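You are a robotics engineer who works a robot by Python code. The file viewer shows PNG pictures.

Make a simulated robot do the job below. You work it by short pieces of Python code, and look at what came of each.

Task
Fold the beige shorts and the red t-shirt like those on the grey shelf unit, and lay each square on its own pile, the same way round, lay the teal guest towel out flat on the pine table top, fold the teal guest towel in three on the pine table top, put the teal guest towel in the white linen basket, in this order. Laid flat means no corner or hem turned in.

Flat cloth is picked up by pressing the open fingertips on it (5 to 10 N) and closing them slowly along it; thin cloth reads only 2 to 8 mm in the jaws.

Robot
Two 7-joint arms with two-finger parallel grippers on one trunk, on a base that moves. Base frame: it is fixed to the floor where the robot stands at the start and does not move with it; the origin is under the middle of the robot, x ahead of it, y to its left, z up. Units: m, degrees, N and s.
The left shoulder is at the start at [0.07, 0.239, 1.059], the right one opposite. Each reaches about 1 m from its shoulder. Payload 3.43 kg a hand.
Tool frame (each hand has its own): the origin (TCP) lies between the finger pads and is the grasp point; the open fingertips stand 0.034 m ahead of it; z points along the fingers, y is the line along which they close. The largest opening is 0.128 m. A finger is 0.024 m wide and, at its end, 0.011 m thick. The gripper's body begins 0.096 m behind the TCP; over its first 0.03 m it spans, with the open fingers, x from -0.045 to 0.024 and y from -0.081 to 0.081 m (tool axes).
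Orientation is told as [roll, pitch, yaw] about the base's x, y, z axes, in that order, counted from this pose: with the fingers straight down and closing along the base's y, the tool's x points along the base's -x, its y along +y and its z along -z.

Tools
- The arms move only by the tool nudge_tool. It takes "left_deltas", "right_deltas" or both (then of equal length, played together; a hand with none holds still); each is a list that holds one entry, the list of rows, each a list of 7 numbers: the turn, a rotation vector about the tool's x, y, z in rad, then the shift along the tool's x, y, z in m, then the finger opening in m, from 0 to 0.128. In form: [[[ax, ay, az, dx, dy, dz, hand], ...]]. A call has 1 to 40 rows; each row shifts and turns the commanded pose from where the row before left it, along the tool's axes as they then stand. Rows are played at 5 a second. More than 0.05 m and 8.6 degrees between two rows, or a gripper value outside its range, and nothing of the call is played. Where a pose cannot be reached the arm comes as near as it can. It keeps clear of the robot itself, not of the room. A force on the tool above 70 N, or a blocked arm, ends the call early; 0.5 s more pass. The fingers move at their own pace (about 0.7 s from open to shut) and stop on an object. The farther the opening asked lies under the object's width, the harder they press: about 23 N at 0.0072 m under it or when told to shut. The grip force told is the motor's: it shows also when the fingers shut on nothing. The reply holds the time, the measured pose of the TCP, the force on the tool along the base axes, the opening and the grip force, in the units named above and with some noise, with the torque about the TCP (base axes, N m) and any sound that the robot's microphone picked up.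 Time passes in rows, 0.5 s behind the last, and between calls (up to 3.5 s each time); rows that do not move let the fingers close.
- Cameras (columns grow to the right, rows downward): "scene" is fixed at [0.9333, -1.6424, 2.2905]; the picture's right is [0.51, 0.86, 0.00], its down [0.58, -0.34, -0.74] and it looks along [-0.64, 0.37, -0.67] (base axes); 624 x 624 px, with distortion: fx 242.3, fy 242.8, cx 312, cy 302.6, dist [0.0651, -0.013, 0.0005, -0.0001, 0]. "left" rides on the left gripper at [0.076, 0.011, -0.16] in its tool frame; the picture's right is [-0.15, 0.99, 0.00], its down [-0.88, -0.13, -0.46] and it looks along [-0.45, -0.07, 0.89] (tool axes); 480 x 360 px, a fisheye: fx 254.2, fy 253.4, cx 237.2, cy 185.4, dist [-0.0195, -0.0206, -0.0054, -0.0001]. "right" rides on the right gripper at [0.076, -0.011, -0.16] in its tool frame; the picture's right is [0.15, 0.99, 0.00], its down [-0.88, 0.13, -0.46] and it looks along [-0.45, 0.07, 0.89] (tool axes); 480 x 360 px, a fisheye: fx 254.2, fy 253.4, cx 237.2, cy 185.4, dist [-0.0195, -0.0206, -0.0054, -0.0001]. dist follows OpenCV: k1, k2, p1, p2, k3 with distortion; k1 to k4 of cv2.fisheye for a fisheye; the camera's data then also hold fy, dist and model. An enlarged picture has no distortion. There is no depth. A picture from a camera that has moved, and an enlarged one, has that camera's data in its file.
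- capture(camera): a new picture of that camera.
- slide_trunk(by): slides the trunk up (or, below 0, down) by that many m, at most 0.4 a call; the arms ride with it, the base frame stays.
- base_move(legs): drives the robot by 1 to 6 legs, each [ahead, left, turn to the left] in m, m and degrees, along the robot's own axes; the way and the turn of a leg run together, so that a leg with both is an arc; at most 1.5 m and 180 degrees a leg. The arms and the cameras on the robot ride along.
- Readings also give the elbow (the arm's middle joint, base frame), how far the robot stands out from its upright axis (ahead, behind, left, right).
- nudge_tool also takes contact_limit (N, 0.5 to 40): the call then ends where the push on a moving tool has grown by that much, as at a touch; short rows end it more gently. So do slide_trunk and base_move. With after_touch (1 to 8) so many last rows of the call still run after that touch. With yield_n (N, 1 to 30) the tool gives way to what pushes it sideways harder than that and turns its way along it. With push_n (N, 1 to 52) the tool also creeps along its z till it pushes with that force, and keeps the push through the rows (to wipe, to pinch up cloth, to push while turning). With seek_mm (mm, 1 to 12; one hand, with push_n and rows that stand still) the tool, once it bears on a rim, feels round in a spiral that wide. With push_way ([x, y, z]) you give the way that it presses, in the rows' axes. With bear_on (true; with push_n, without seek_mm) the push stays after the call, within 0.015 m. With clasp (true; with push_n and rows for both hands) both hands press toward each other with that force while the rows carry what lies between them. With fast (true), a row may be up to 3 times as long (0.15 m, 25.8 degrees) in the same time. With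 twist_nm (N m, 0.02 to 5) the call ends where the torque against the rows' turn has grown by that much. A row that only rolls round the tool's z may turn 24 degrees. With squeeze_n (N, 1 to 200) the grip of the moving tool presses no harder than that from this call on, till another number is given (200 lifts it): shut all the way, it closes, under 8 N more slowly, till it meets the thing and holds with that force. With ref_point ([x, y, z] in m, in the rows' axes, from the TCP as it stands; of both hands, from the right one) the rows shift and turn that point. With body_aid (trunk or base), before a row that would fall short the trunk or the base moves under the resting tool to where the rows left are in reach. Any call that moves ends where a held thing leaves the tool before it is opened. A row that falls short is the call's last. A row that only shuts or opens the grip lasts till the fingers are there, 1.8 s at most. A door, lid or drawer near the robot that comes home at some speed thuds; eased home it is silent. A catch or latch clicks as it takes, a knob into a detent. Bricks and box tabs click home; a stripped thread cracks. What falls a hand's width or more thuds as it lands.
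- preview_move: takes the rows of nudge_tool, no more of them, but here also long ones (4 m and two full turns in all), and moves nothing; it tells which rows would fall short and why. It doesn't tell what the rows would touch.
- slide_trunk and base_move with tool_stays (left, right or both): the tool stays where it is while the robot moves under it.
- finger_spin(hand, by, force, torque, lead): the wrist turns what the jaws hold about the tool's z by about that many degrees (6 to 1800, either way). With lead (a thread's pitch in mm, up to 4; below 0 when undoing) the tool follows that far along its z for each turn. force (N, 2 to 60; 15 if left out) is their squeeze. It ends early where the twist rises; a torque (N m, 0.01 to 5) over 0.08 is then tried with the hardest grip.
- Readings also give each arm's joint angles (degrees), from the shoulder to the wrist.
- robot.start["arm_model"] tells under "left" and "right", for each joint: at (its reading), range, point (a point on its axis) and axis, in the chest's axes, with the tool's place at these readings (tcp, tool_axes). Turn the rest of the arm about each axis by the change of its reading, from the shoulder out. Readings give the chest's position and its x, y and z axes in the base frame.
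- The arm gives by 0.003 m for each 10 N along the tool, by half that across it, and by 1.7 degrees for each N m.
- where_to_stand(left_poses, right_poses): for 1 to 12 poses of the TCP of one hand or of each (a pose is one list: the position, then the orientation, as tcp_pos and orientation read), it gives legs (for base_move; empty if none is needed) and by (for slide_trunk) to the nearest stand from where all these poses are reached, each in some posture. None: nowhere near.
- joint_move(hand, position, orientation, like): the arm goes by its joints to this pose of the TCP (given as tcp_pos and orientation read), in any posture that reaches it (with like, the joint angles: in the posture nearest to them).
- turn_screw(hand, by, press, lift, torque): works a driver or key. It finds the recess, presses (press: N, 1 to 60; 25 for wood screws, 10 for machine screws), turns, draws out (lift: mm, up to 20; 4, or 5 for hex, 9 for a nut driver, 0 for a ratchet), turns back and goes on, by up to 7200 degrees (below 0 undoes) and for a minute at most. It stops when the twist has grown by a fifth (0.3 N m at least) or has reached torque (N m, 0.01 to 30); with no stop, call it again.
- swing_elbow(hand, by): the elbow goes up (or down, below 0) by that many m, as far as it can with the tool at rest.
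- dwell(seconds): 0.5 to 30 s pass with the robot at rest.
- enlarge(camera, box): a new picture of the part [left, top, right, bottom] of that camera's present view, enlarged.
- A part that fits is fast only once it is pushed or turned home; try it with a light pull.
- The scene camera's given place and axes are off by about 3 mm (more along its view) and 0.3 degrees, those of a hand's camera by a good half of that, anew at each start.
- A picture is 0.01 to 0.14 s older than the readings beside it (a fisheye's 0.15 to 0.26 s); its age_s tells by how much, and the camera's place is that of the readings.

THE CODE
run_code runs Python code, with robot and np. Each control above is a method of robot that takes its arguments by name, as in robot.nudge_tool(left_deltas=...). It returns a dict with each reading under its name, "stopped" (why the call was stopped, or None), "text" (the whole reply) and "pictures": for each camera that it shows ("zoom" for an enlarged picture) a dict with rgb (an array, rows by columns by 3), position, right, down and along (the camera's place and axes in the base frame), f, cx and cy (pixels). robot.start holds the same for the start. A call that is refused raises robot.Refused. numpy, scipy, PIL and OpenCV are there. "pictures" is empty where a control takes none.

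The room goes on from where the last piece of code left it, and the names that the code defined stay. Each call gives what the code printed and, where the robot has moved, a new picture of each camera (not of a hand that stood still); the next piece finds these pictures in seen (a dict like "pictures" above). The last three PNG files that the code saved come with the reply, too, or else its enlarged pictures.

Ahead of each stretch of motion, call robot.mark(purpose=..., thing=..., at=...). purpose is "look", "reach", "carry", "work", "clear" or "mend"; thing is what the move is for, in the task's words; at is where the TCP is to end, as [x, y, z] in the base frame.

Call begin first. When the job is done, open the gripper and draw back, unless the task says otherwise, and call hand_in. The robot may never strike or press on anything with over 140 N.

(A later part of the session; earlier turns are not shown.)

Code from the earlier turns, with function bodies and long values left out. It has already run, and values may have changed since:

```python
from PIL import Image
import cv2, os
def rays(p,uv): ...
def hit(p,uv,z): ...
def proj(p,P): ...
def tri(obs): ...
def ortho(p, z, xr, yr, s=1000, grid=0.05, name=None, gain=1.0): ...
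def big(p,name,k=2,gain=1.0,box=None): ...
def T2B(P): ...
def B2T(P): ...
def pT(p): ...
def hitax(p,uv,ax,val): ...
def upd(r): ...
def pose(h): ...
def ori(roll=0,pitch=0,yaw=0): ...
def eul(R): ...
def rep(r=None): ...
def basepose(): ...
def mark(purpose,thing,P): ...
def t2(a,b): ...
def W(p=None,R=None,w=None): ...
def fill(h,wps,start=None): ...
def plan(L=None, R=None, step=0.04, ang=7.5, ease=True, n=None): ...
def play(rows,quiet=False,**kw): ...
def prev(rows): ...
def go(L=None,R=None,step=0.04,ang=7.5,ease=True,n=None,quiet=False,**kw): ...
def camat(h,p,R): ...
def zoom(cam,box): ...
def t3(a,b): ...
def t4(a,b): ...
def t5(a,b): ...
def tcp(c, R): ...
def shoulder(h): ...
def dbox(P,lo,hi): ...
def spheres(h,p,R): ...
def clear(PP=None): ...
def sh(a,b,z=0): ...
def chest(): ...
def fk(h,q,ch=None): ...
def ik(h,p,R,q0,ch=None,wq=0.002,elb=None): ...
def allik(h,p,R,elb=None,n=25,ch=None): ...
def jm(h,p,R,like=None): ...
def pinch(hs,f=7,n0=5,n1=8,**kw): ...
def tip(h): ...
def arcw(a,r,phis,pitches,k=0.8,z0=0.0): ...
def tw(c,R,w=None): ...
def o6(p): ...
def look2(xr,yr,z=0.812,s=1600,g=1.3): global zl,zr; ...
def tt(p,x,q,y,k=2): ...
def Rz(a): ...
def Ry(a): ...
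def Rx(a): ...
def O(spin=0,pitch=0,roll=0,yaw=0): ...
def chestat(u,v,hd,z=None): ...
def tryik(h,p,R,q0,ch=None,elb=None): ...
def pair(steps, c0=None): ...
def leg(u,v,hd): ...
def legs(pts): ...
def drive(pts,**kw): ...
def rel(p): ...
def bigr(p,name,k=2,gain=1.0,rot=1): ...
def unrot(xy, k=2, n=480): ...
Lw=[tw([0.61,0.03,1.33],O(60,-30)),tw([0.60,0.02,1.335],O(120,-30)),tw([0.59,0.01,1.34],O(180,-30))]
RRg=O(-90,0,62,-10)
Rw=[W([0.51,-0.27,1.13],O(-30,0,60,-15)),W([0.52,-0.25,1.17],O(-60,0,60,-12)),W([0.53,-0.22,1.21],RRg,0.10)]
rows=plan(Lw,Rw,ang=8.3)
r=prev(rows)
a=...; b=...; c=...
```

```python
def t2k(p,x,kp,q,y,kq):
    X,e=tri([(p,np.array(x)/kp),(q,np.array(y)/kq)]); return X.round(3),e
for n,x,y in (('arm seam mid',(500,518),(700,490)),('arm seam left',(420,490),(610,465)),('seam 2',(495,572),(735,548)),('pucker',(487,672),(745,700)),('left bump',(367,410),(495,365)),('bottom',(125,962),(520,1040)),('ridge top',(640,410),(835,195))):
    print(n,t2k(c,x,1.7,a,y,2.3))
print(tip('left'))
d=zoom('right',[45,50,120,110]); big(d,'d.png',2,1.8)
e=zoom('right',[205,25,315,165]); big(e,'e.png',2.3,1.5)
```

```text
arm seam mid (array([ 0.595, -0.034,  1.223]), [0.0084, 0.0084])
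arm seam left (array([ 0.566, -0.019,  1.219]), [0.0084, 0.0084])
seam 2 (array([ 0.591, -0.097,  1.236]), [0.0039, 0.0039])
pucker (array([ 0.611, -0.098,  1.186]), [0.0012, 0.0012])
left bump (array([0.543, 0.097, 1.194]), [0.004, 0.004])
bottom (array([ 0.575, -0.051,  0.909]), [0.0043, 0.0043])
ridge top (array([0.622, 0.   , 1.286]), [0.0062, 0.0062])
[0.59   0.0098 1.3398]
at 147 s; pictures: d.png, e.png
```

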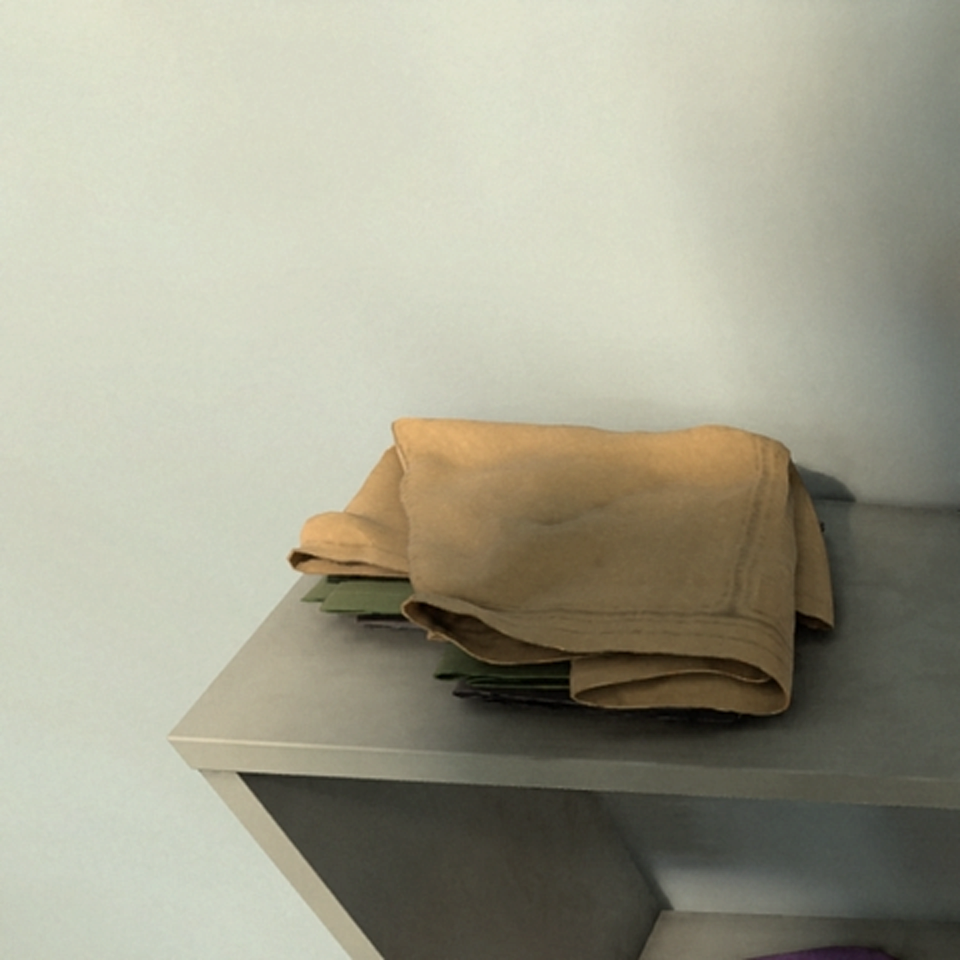

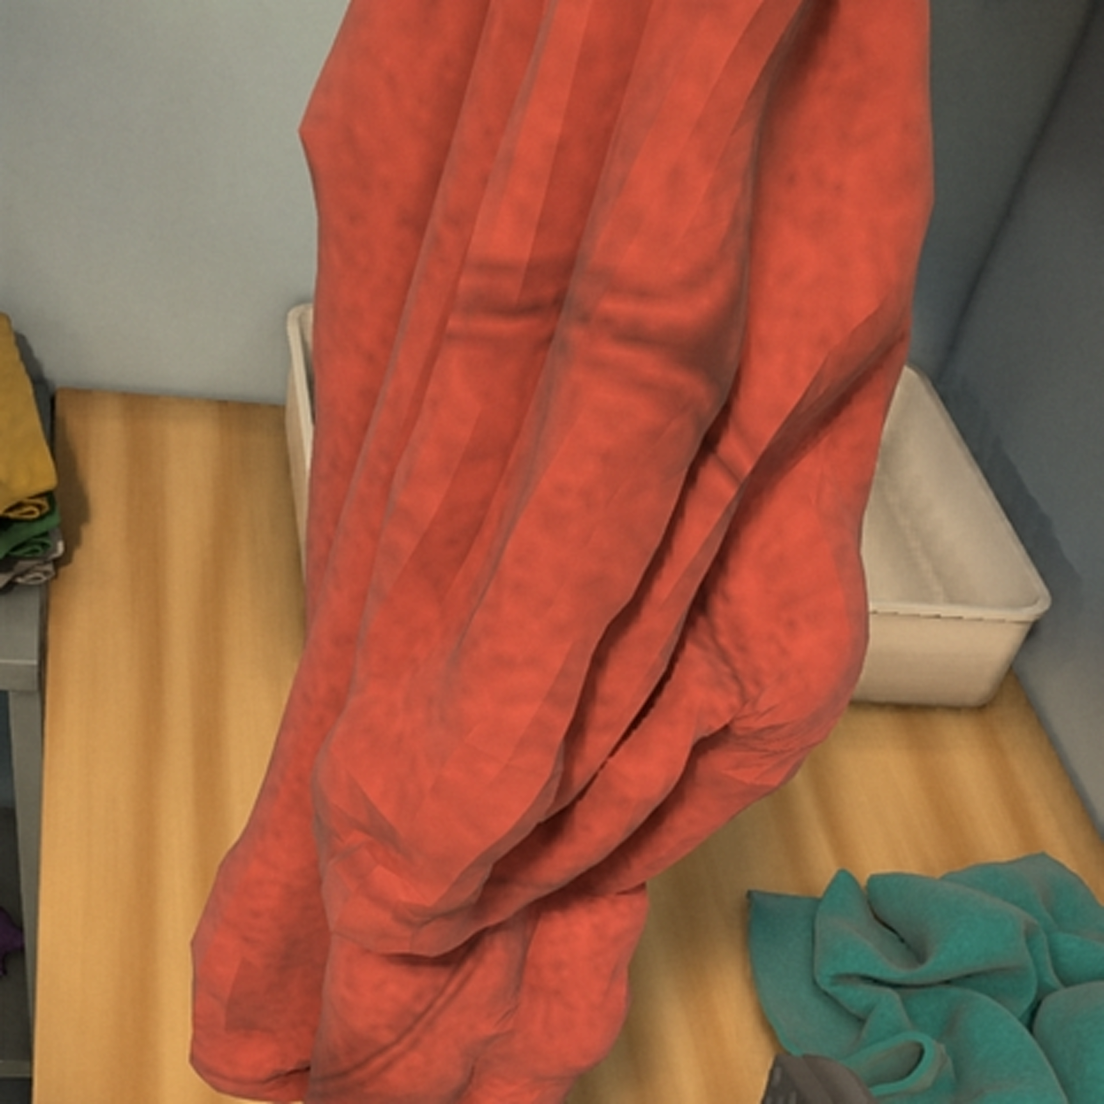

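```python
b2=zoom('left',[235,120,310,215]); big(b2,'b.png',2.3,1.1)
for z in (1.26,1.22,1.16,1.10): print(z,hit(b,np.array([(835,830),(760,720),(680,600),(750,930),(710,660)])/2.2,z).round(3).tolist())
# rays of the right camera's features, shown in the left view
im=cv2.resize(b2['rgb'],None,fx=2.3,fy=2.3,interpolation=cv2.INTER_CUBIC)
for n,xy,col in (('J',(745,480),(0,255,0)),('ridge',(735,370),(255,255,0)),('seamL',(520,310),(0,255,255)),('cuff',(430,945),(255,0,255)),('puck',(740,715),(255,255,255))):
    for v in np.arange(-0.10,0.01,0.02):
        P=hitax(e,np.array([xy])/2.3,1,v); q=(proj(b2,P)[0]*2.3).astype(int)
        cv2.circle(im,tuple(q),3,col,-1); cv2.putText(im,'%d'%round(-v*100),(q[0]+3,q[1]-3),0,0.45,col,1)
    print(n,hitax(e,np.array([xy])/2.3,1,-0.05))
Image.fromarray(im).save('b2.png')
```

```text
1.26 [[0.574, -0.054, 1.26], [0.603, -0.04, 1.26], [0.636, -0.025, 1.26], [0.552, -0.03, 1.26], [0.62, -0.03, 1.26]]
1.22 [[0.575, -0.061, 1.22], [0.608, -0.045, 1.22], [0.646, -0.028, 1.22], [0.55, -0.034, 1.22], [0.627, -0.034, 1.22]]
1.16 [[0.576, -0.072, 1.16], [0.615, -0.053, 1.16], [0.66, -0.032, 1.16], [0.547, -0.039, 1.16], [0.638, -0.039, 1.16]]
1.1 [[0.577, -0.082, 1.1], [0.623, -0.06, 1.1], [0.674, -0.036, 1.1], [0.543, -0.045, 1.1], [0.649, -0.045, 1.1]]
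J [[ 0.6176 -0.05    1.2019]]
ridge [[ 0.609  -0.05    1.2214]]
seamL [[ 0.5687 -0.05    1.2279]]
cuff [[ 0.5783 -0.05    1.0793]]
puck [[ 0.6343 -0.05    1.1503]]
at 147 s; pictures: b.png, b2.png
```

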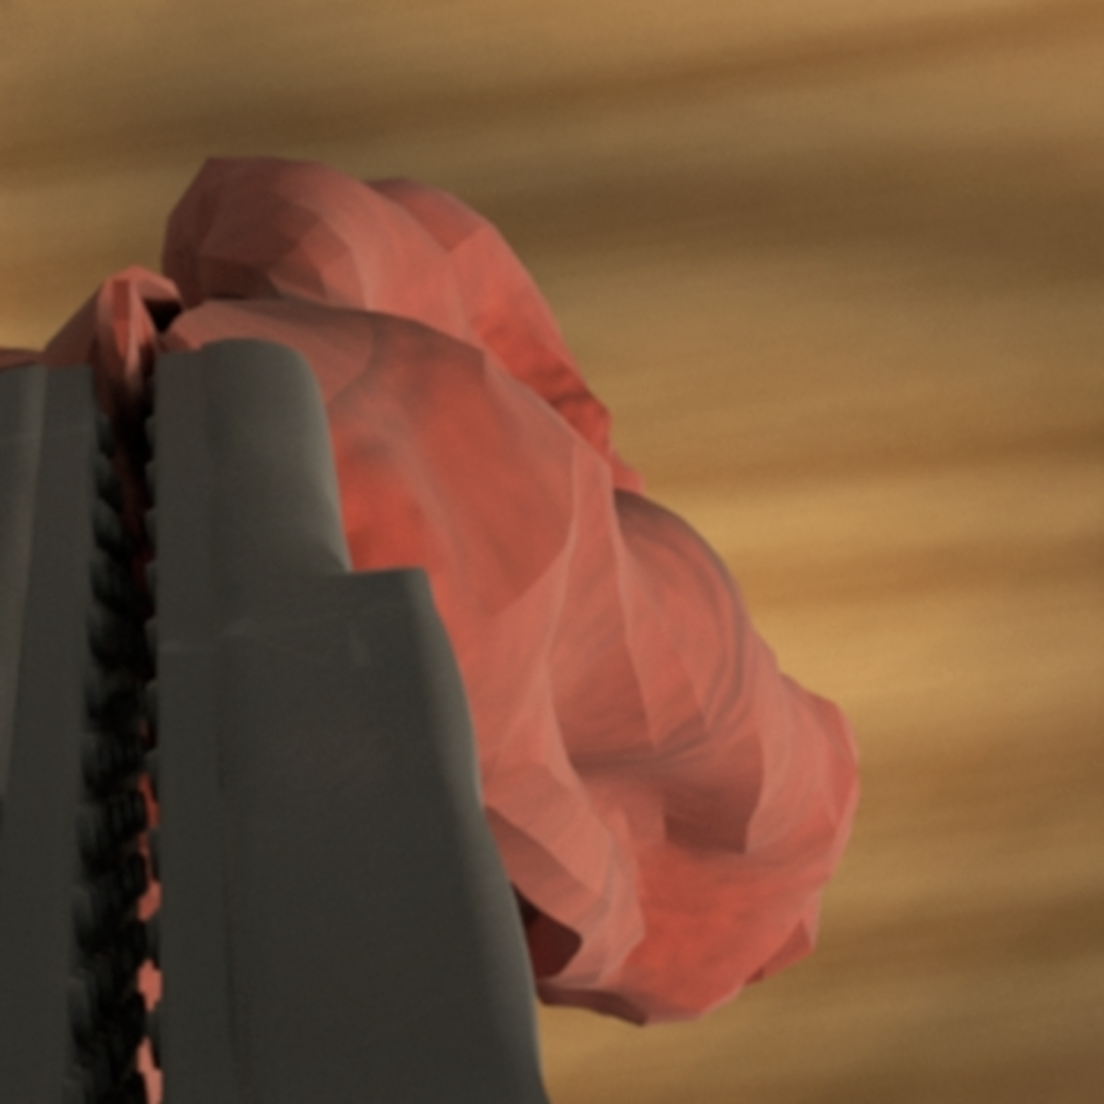

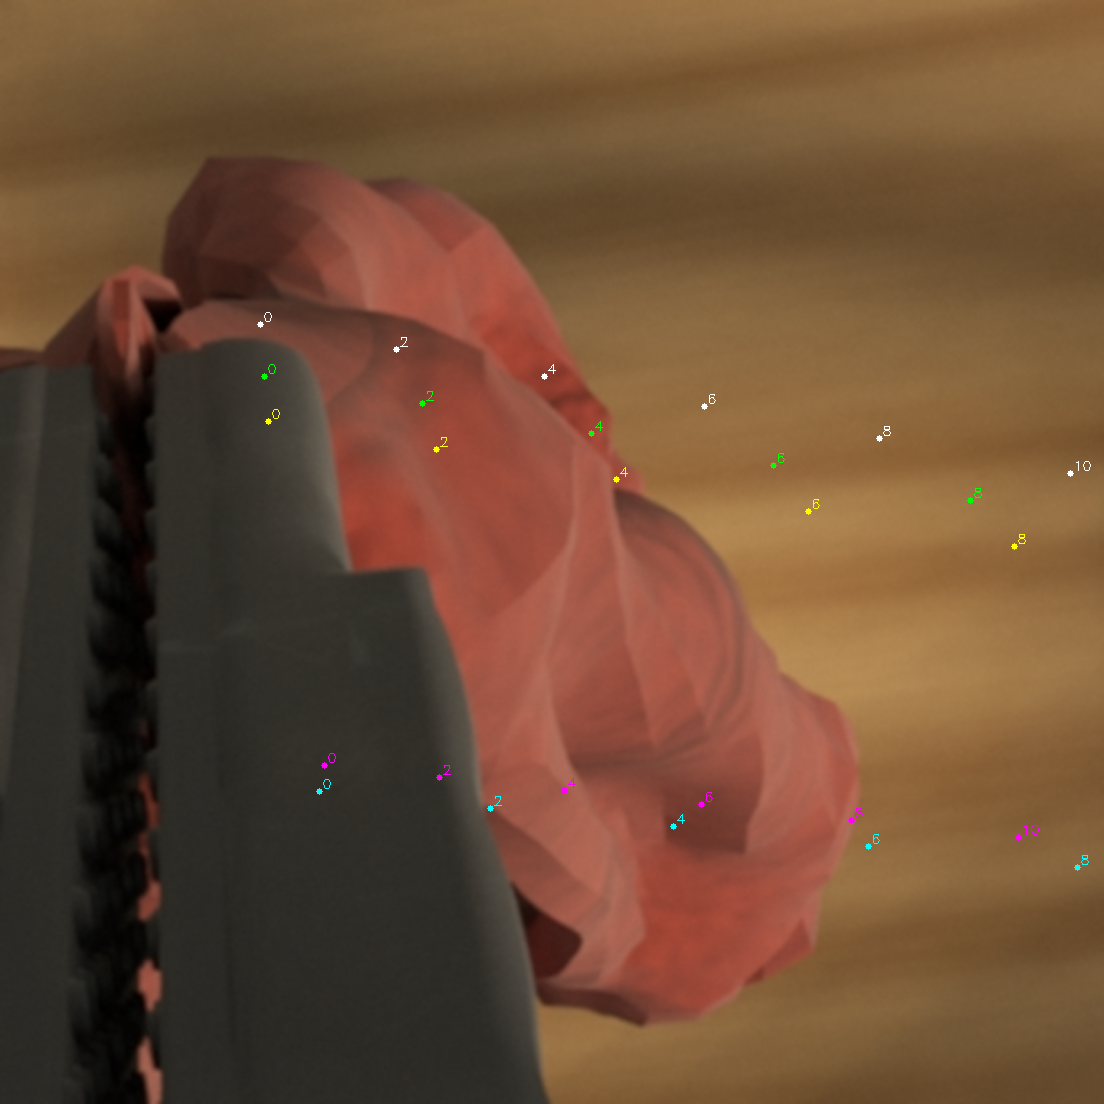

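```python
RRg=O(-90,0,78,-10)
def tipw(c,R,w=None): return W(np.array(c,float)-0.034*R[:,2],R,w)   # middle of the fingertips at c
G=np.array([0.611,-0.018,1.212])
rows=plan(None,[tipw(G-0.07*RRg[:,2],RRg,0.056)],step=0.03); r=prev(rows)
if 'short' not in r['text']:
    mark('reach','red t-shirt',G-0.034*RRg[:,2])
    play(rows)
    a=zoom('right',[150,20,330,200]); big(a,'a.png',2.3,1.5)
    b=zoom('left',[225,110,345,230]); big(b,'b.png',2.2,1.1)
```

```text
6 rows: every row is in reach
  >> right joints allow a turn about the tool's z of: [350.0, -130.0]
t 149.1 stopped: None
  left P [0.5835 0.0103 1.375 ] rpy [ -0.3  30.  179.5] F [ 0.5 -0.2 -2. ] w 0.003 gf 21.1 elb [0.51 0.34 1.56] q [109.5, 30.5, -82.0, 132.8, -95.0, 98.4, 101.4]
  right P [ 0.5942 -0.1182  1.2331] rpy [  -0.8   77.7 -100.7] F [-0.3 -0.4  3.5] w 0.0562 gf 0.0 elb [ 0.41 -0.65  1.35] q [74.9, 53.3, -95.4, 123.4, -36.8, 9.0, -72.2]
at 149 s; pictures: scene, right, a.png, b.png
```

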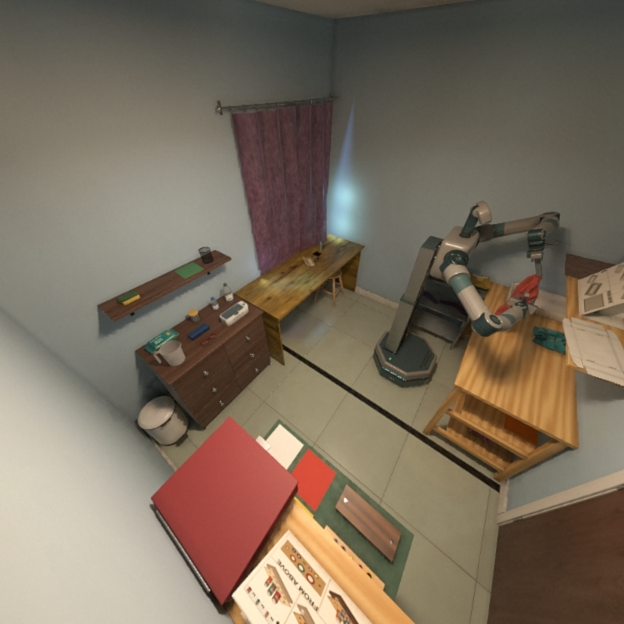

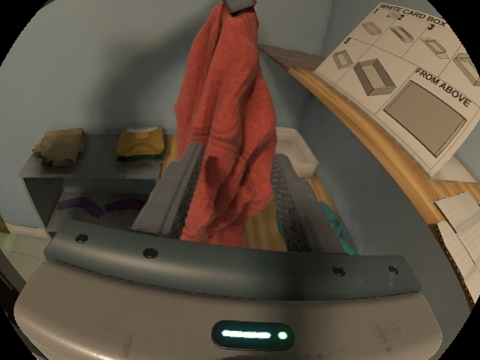

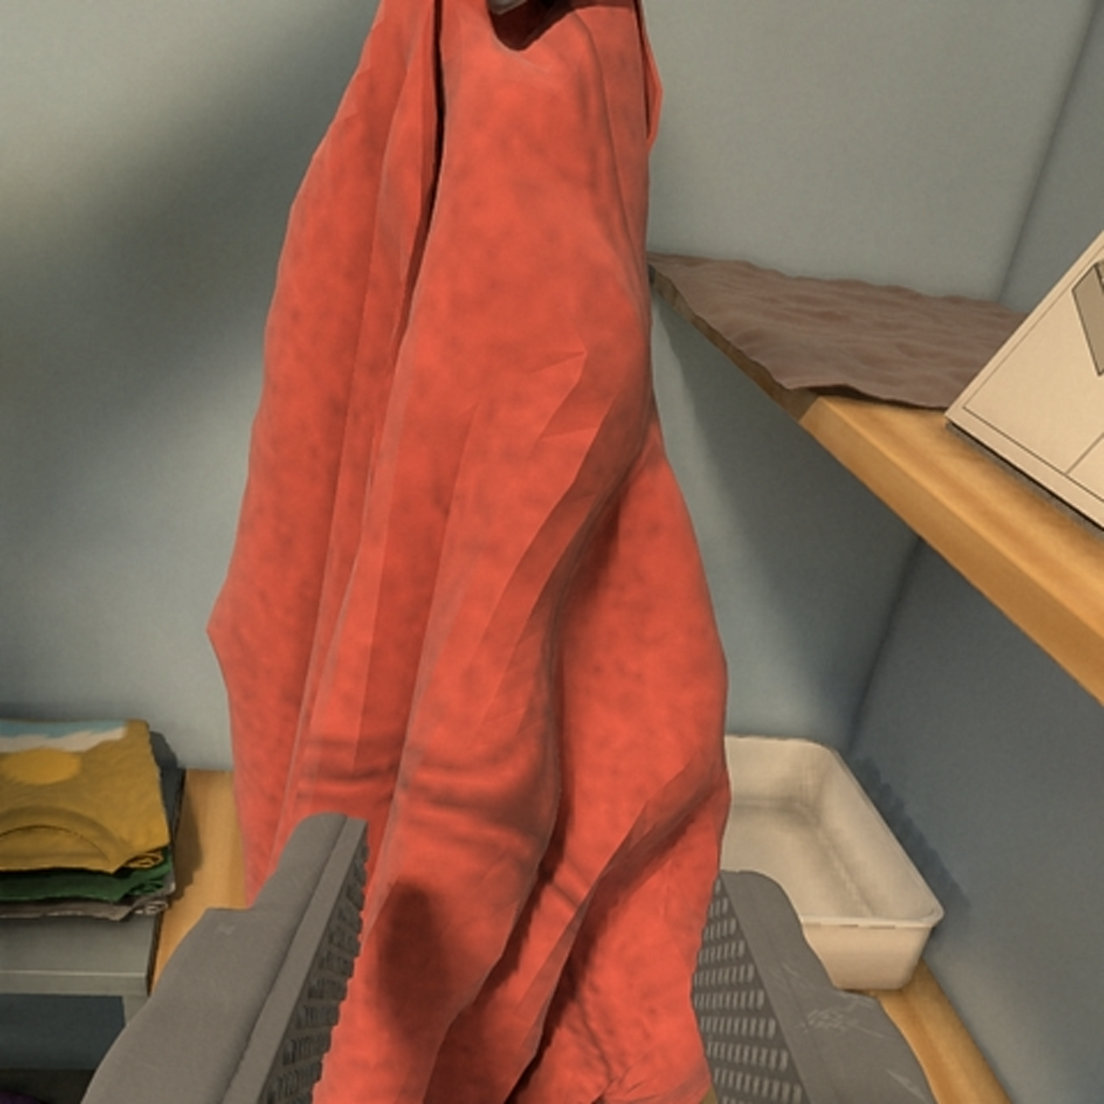

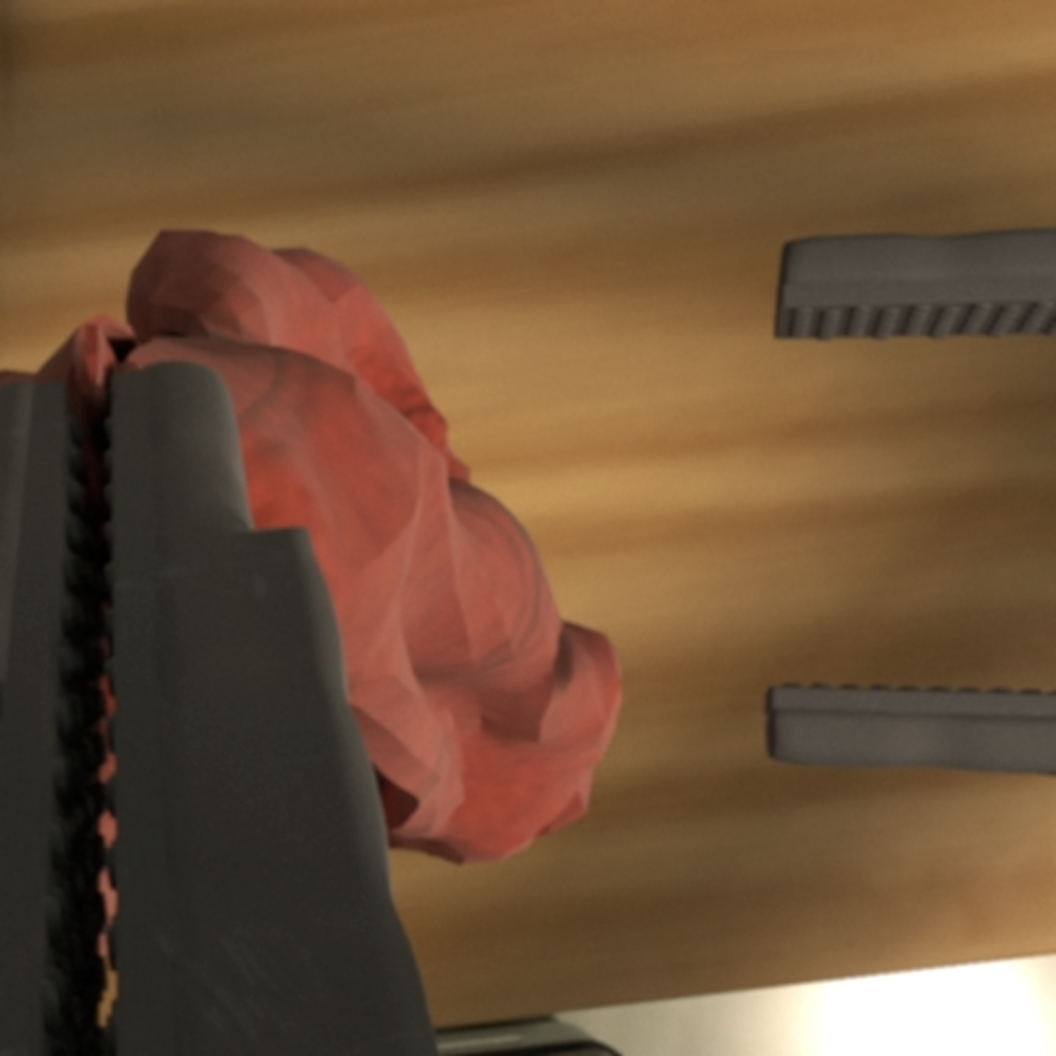

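```python
G=np.array([0.607,-0.017,1.214])
rows=plan(None,[tipw(G,RRg,0.052)],step=0.02)
rows['right']+=[[0,0,0,0,0,0,w] for w in (0.035,0.018,0.0,0.0)]
play(rows)
a=zoom('right',[150,40,330,220]); big(a,'a.png',2.0,1.5)
b=zoom('left',[225,110,345,230]); big(b,'b.png',2.0,1.1)
```

```text
>> right joints allow a turn about the tool's z of: [360.0, -220.0]
t 161.3 stopped: None
  left P [0.5833 0.0106 1.3751] rpy [ -0.3  30.  179.5] F [ 0.9 -0.3 -2.2] w 0.003 gf 21.4 elb [0.51 0.34 1.56] q [109.5, 30.5, -82.0, 132.8, -95.0, 98.4, 101.4]
  right P [ 0.6007 -0.0491  1.221 ] rpy [  1.6  78.1 -98.7] F [-0.1 -0.7  3.4] w 0.0027 gf 11.2 elb [ 0.47 -0.59  1.35] q [78.3, 43.0, -101.9, 121.3, -38.1, -0.9, -70.2]
at 161 s; pictures: scene, right, a.png, b.png
```

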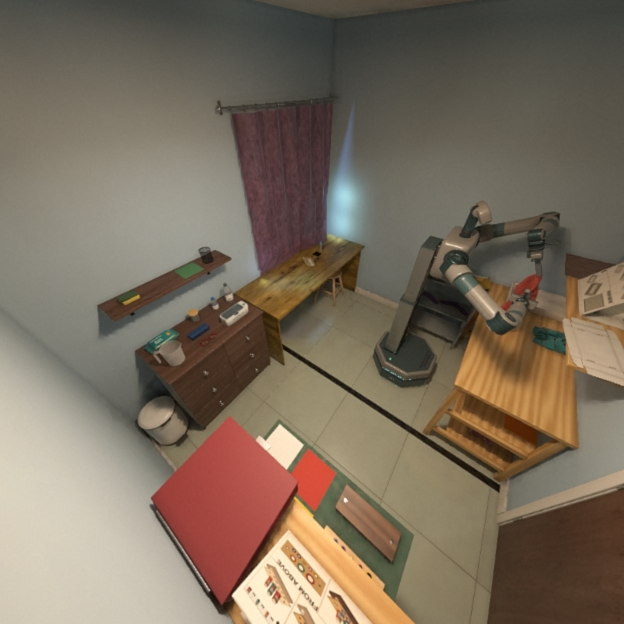

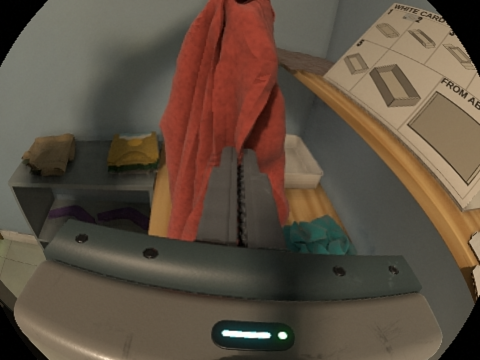

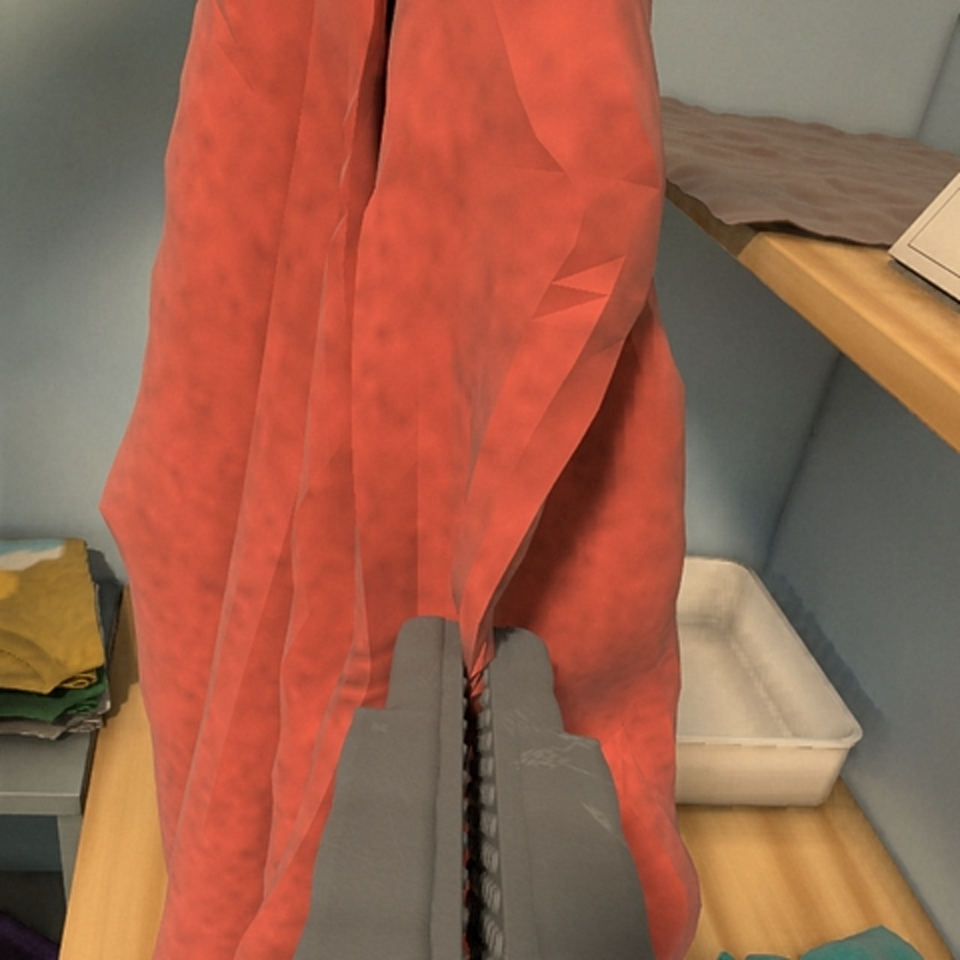

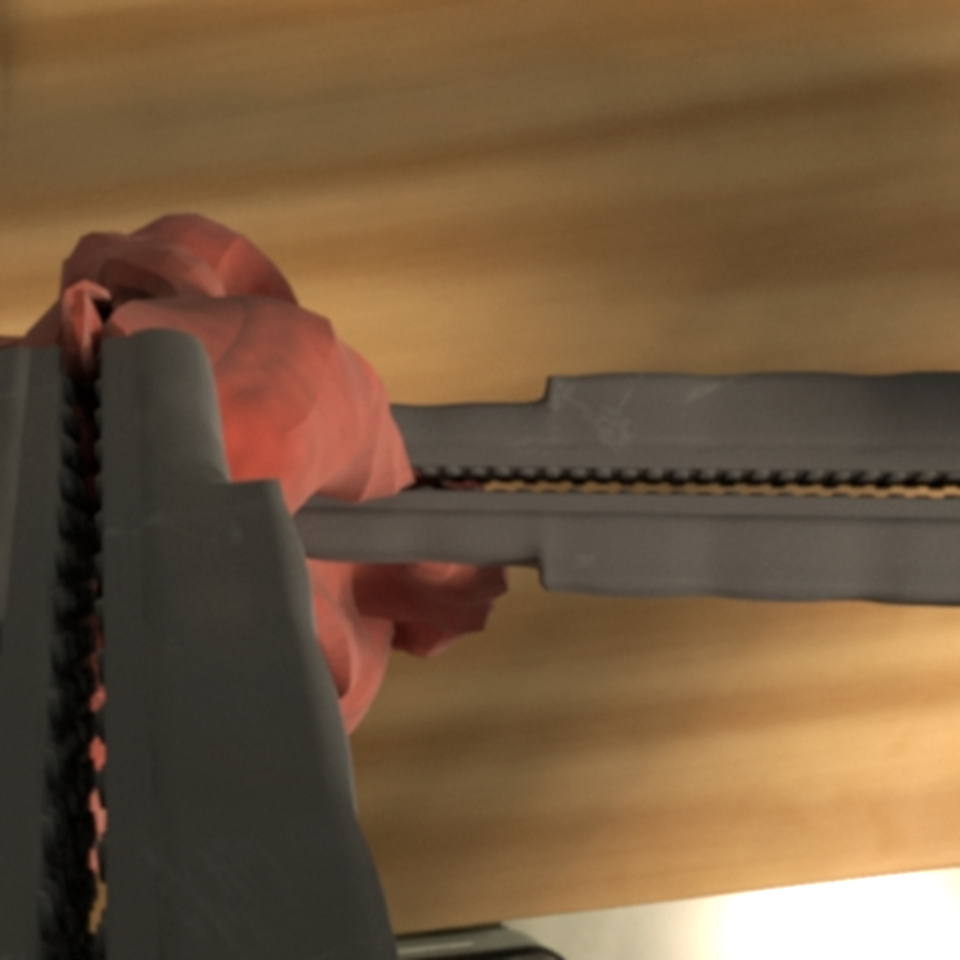

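```python
def tipm(h):
    p,R=pose(h); return p+0.034*R[:,2]
print(tipm('left'),tipm('right'))
Rw=[tipw([0.60,-0.085,1.26],O(-90,0,62,-8)),tipw([0.595,-0.10,1.33],O(-90,0,48,-5)),tipw([0.59,-0.065,1.40],O(-90,0,40,-3))]
Lw=[tipw([0.60,0.01,1.33],O(180,-25,-12)),tipw([0.60,0.015,1.32],O(180,-18,-28)),tipw([0.595,0.005,1.31],O(180,-12,-42))]
rows=plan(Lw,Rw,step=0.025); clear(); r=prev(rows)
if 'short' not in r['text']:
    mark('work','red t-shirt',Rw[-1][0])
    play(rows)
    c=zoom('scene',[485,245,575,335]); big(c,'c.png',1.7,1.4)
```

```text
[0.6003 0.0107 1.3457] [ 0.6066 -0.0164  1.214 ]
 clear left wallshelf 0.160 back 0.399 side 0.480 table 0.539  wrist dist 0.37..0.40
 clear right wallshelf 0.096 back 0.380 side 0.829 table 0.375  wrist dist 0.42..0.48
11 rows: every row is in reach
  >> left joints allow a turn about the tool's z of: [250.0, -90.0] | right joints allow a turn about the tool's z of: [250.0, -160.0]
t 164.1 stopped: None
  left P [0.5878 0.0282 1.3354] rpy [  42.9    8.7 -171.7] F [2.4 1.7 1.4] w 0.003 gf 21.0 elb [0.42 0.49 1.42] q [86.6, 55.2, -70.2, 129.7, -83.3, 60.7, 81.1]
  right P [ 0.5891 -0.0849  1.4254] rpy [  0.1  39.7 -93.2] F [-1.1  0.2  0.7] w 0.0027 gf 11.2 elb [ 0.4  -0.51  1.72] q [141.7, 28.5, -129.0, 114.6, -22.3, 34.2, -44.1]
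at 164 s; pictures: scene, right, left, c.png
```

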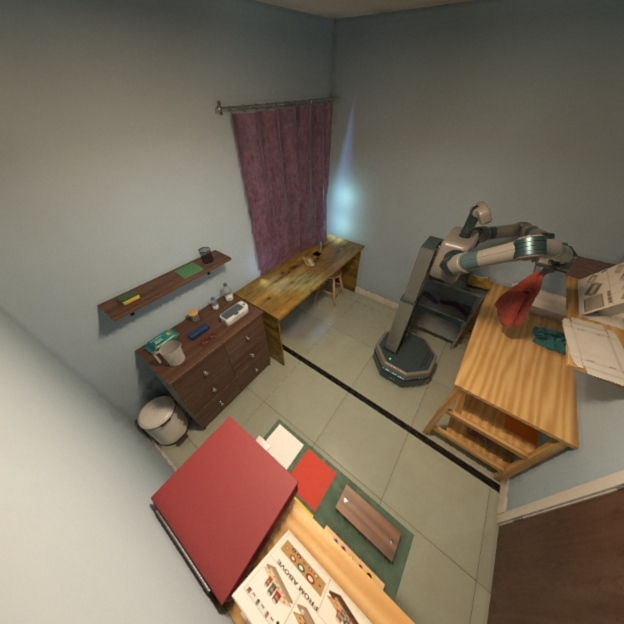

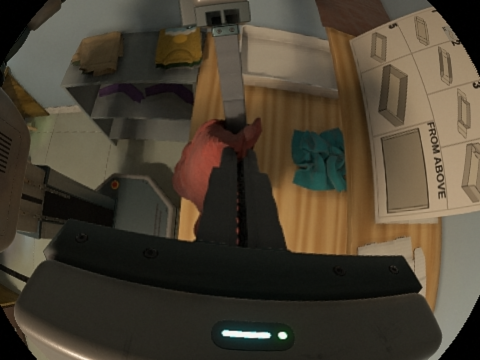

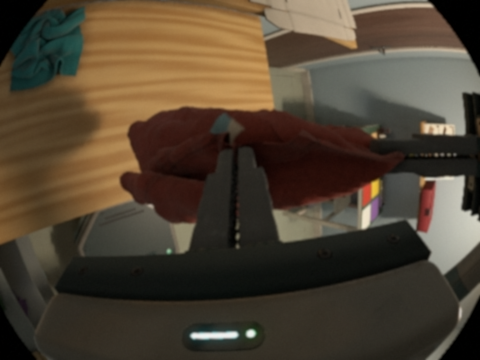

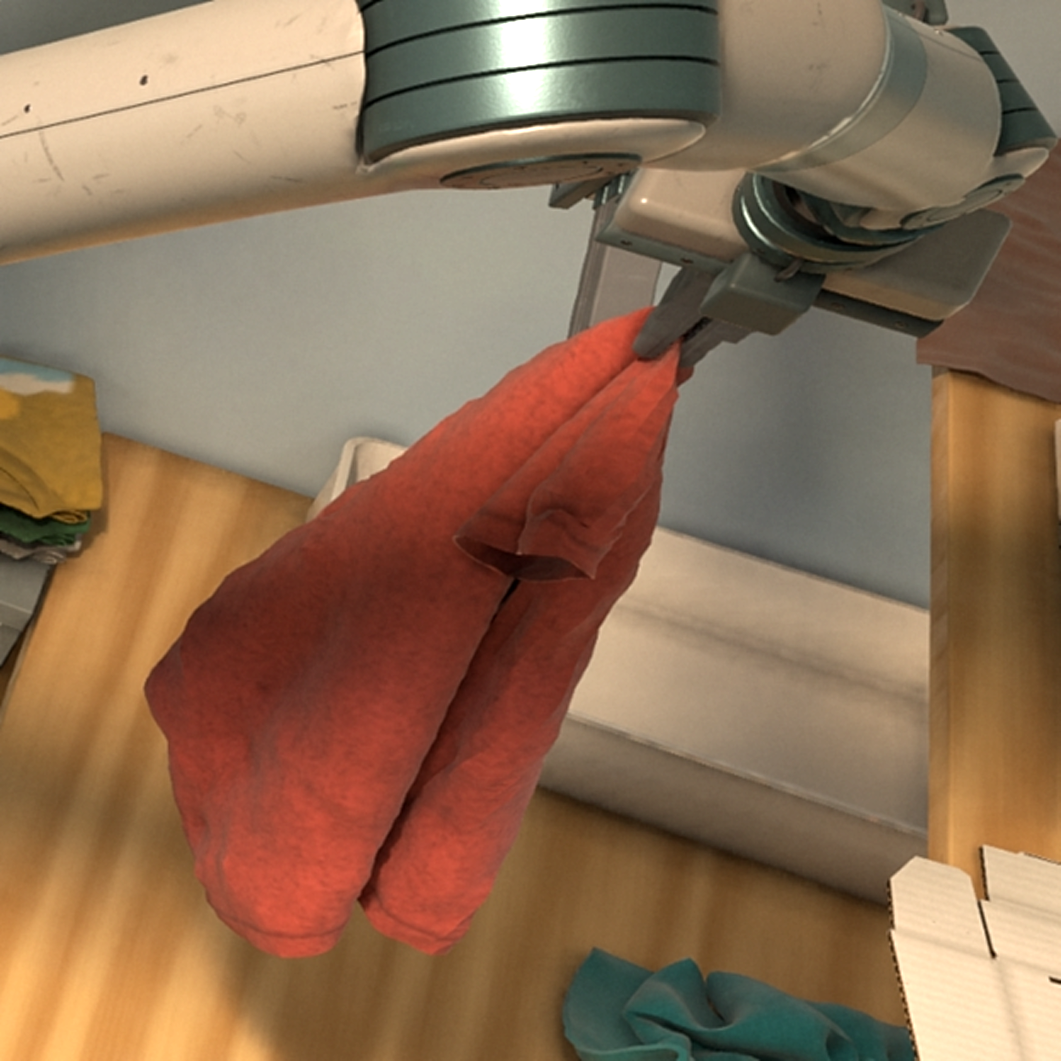

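```python
RLg=O(90,0,-75,10)
t0=tipm('left'); R_=pose('left')[1]
Lw=[tipw(t0-0.045*R_[:,2],R_,0.05),tipw([0.58,0.11,1.28],O(140,-6,-55,4),0.06),tipw([0.57,0.13,1.17],RLg,0.06)]
rows=plan(Lw,None,step=0.035,ang=8)
rows['left']=[[0,0,0,0,0,0,0.02],[0,0,0,0,0,0,0.04]]+[x[:6]+[max(x[6],0.04)] for x in rows['left']]
clear(); r=prev(rows)
if 'short' not in r['text']:
    mark('reach','red t-shirt',Lw[-1][0])
    play(rows)
    c=zoom('scene',[485,245,575,335]); big(c,'c.png',1.5,1.4)
    b=zoom('left',[130,0,350,220]); big(b,'b.png',2.3,1.8)
```

```text
clear left wallshelf 0.131 back 0.399 side 0.275 table 0.340  wrist dist 0.40..0.47
16 rows: every row is in reach
  >> left joints allow a turn about the tool's z of: [110.0, -300.0]
t 173.0 stopped: None
  left P [0.5651 0.1613 1.1781] rpy [-0.3 74.9 99.9] F [2.6 3.7 1. ] w 0.0602 gf 0.1 elb [0.24 0.56 1.32] q [31.2, 74.4, -51.4, 115.1, -30.9, 40.7, -89.8]
  right P [ 0.5894 -0.0845  1.4258] rpy [  0.1  39.8 -93.2] F [-0.8 -0.4  2.4] w 0.0027 gf 11.1 elb [ 0.4  -0.51  1.72] q [141.4, 28.6, -129.1, 114.6, -22.4, 33.9, -44.3]
at 173 s; pictures: scene, left, c.png, b.png
```

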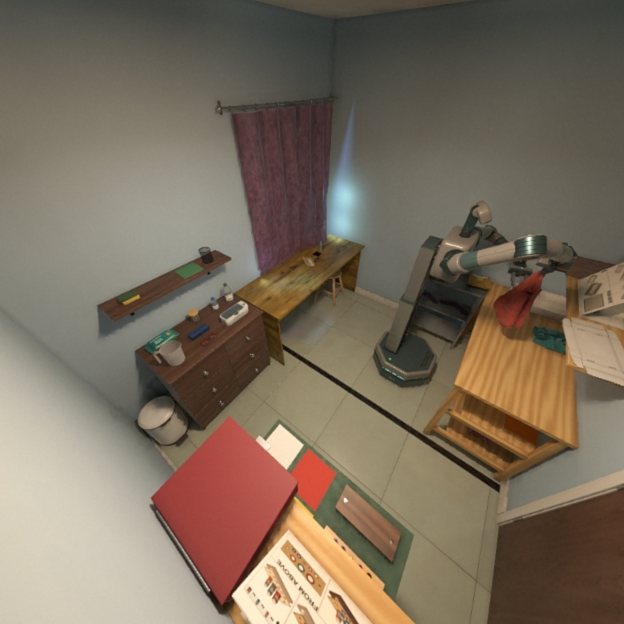

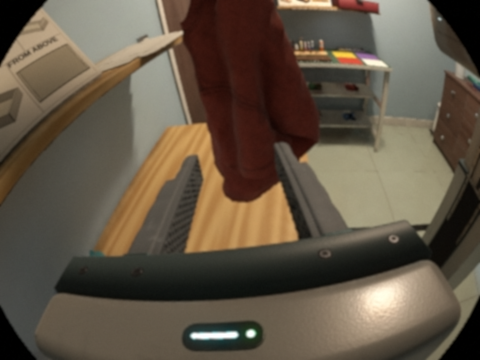

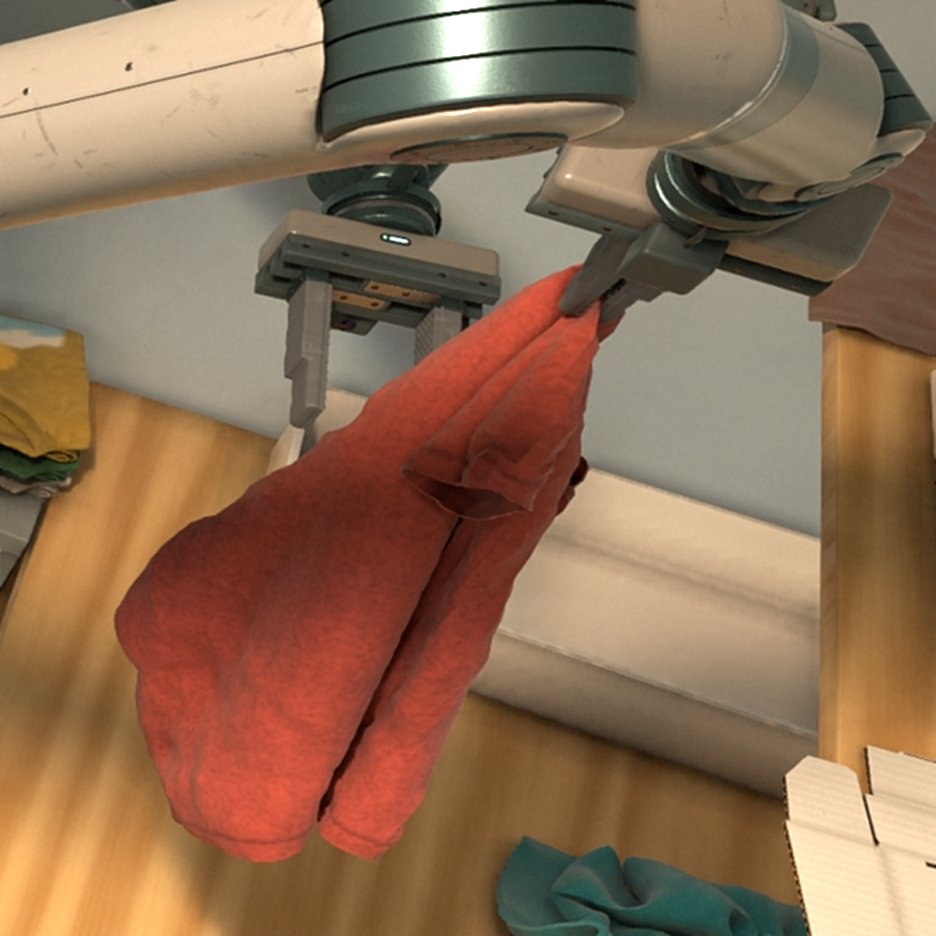

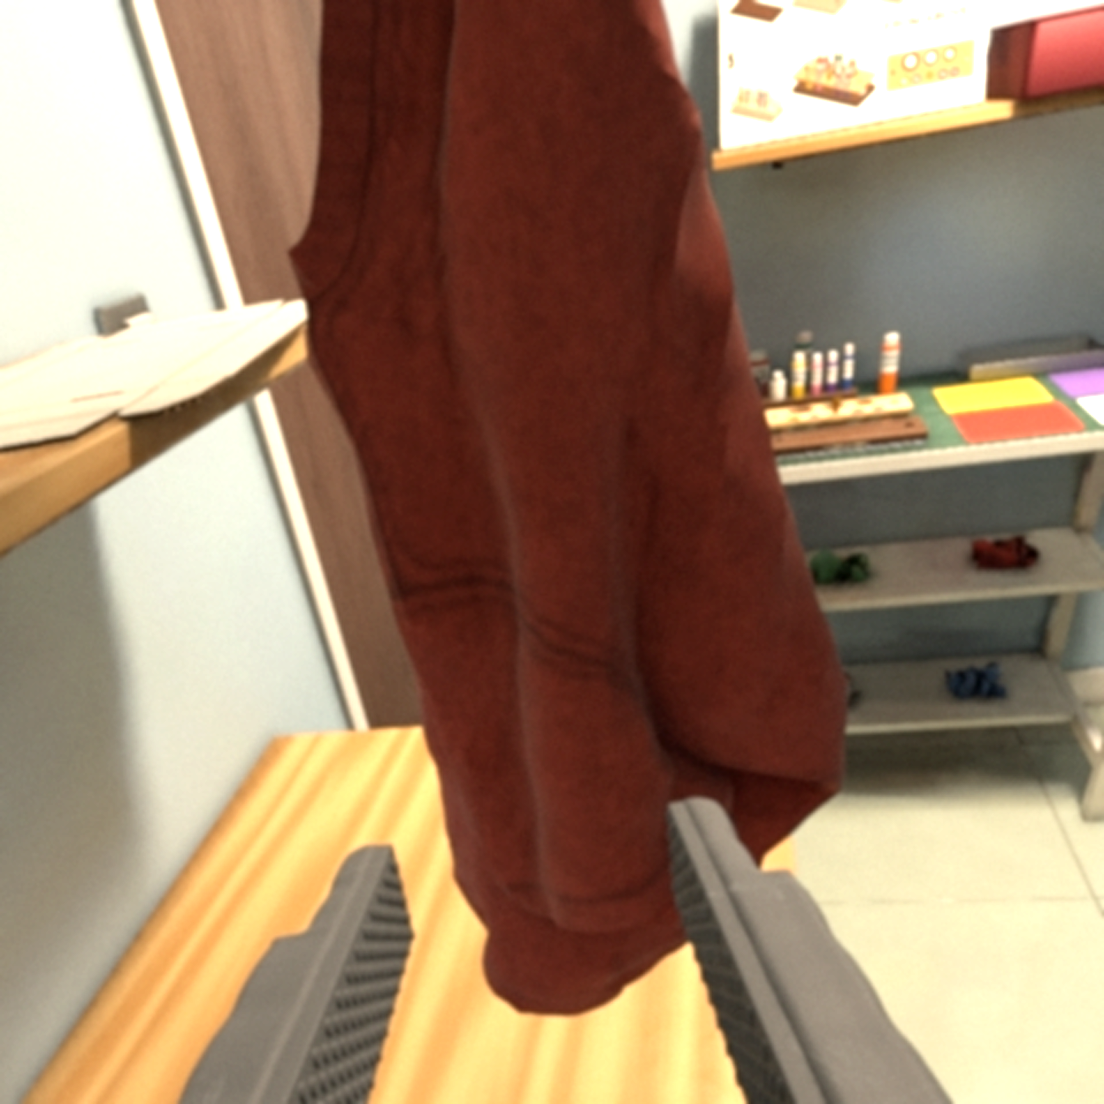

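```python
print('neck',t2k(c,(584,463),1.5,b,(292,252),2.3))
a=zoom('right',[160,85,310,235])
im=cv2.resize(a['rgb'],None,fx=2.3,fy=2.3,interpolation=cv2.INTER_CUBIC)
for n,xy,col in (('J',(402,590),(0,255,0)),('neck',(292,252),(255,255,0)),('pleat',(570,650),(0,255,255)),('cuff',(455,878),(255,0,255))):
    for v in np.arange(-0.10,0.05,0.02):
        P=hitax(b,np.array([xy])/2.3,1,v); q=(proj(a,P)[0]*2.3).astype(int)
        cv2.circle(im,tuple(q),3,col,-1); cv2.putText(im,'%d'%round(v*100),(q[0]+3,q[1]-3),0,0.45,col,1)
    print(n,hitax(b,np.array([xy])/2.3,1,-0.06),hitax(b,np.array([xy])/2.3,1,0.0))
Image.fromarray(np.clip(im*1.3,0,255).astype(np.uint8)).save('a.png')
```

```text
neck (array([ 0.64 , -0.007,  1.277]), [0.0006, 0.0006])
J [[ 0.6504 -0.06    1.1657]] [[0.6297 0.     1.1873]]
neck [[ 0.6599 -0.06    1.2748]] [[0.6375 0.     1.2778]]
pleat [[ 0.5862 -0.06    1.1354]] [[0.5765 0.     1.1622]]
cuff [[ 0.659  -0.06    1.0202]] [[0.6368 0.     1.0667]]
at 173 s; pictures: a.png
```

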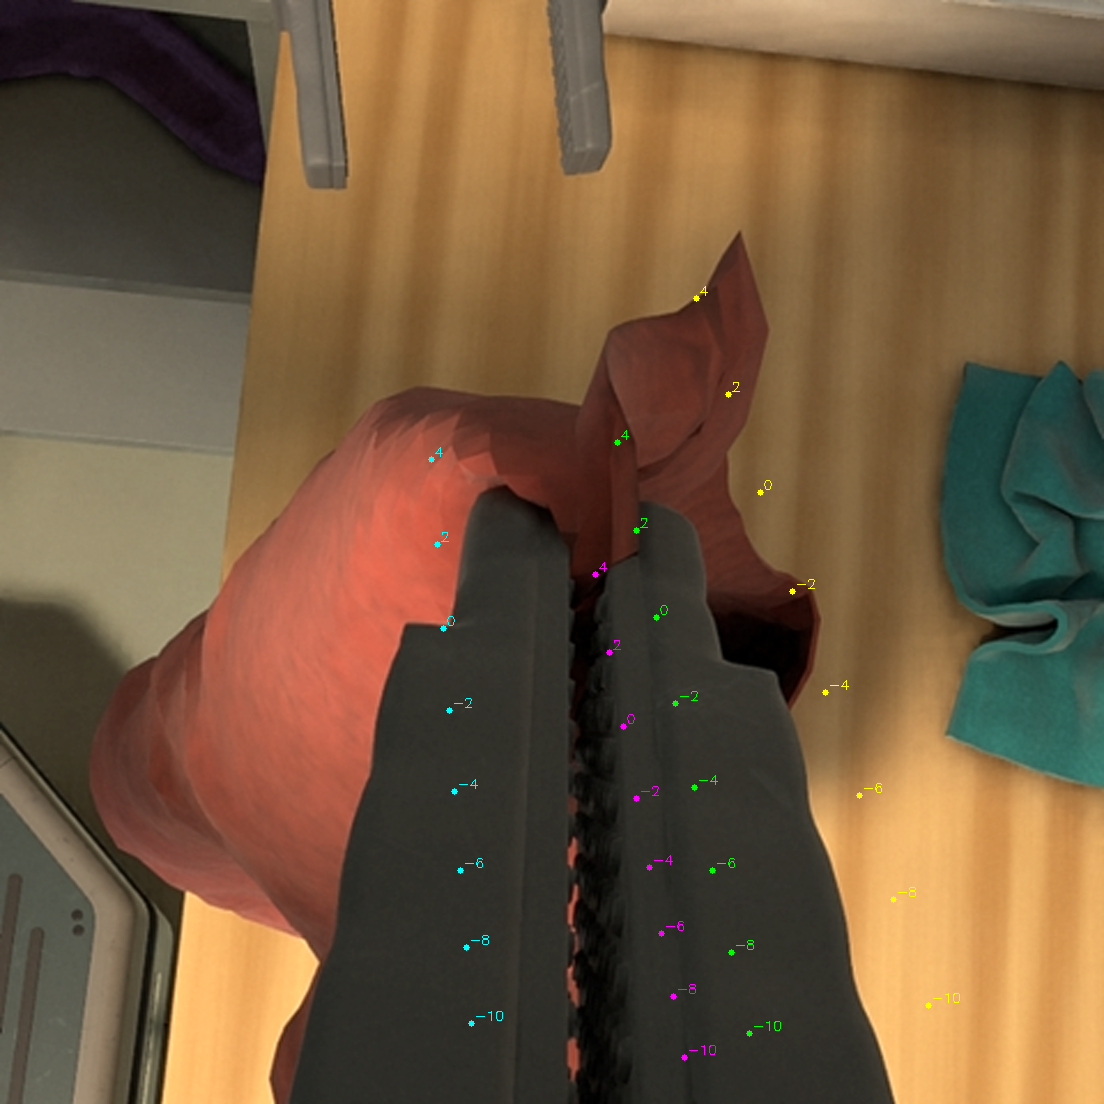

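```python
Rw=[tipw([0.58,-0.065,1.40],Rz(30)@O(-90,0,30,-3)),tipw([0.575,-0.065,1.40],Rz(60)@O(-90,0,20,-3))]
RLg=O(90,0,-78,5)
Lw=[tipw([0.57,0.12,1.175],RLg,0.06),tipw([0.57,0.10,1.18],RLg,0.06)]
rows=plan(Lw,Rw,ang=5); clear(); r=prev(rows)
if 'short' not in r['text']:
    mark('work','red t-shirt',Rw[-1][0])
    play(rows)
    c=zoom('scene',[485,245,575,335]); big(c,'c.png',1.5,1.4)
    b=zoom('left',[130,0,350,220]); big(b,'b.png',2.3,1.8)
    a=zoom('right',[150,60,330,240]); big(a,'a.png',2,1.3)
```

```text
clear left wallshelf 0.118 back 0.408 side 0.276 table 0.336  wrist dist 0.47..0.49
 clear right wallshelf 0.207 back 0.339 side 0.742 table 0.667  wrist dist 0.48..0.59
14 rows: every row is in reach
  >> left joints allow a turn about the tool's z of: [110.0, -310.0] | right joints allow a turn about the tool's z of: [290.0, -110.0]
t 177.1 stopped: None
  left P [0.5672 0.1331 1.1867] rpy [ 0.1 78.1 94.8] F [2.2 4.2 0.7] w 0.0602 gf 0.2 elb [0.27 0.55 1.3 ] q [34.9, 69.7, -53.1, 113.2, -30.8, 45.1, -89.5]
  right P [ 0.5852 -0.0736  1.4318] rpy [ -0.2  20.2 -33.1] F [-0.9 -0.3  1.2] w 0.0027 gf 11.3 elb [ 0.47 -0.41  1.69] q [130.6, 15.2, -114.3, 90.8, -30.2, 79.0, -87.6]
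at 178 s; pictures: scene, right, left, c.png, b.png, a.png
```

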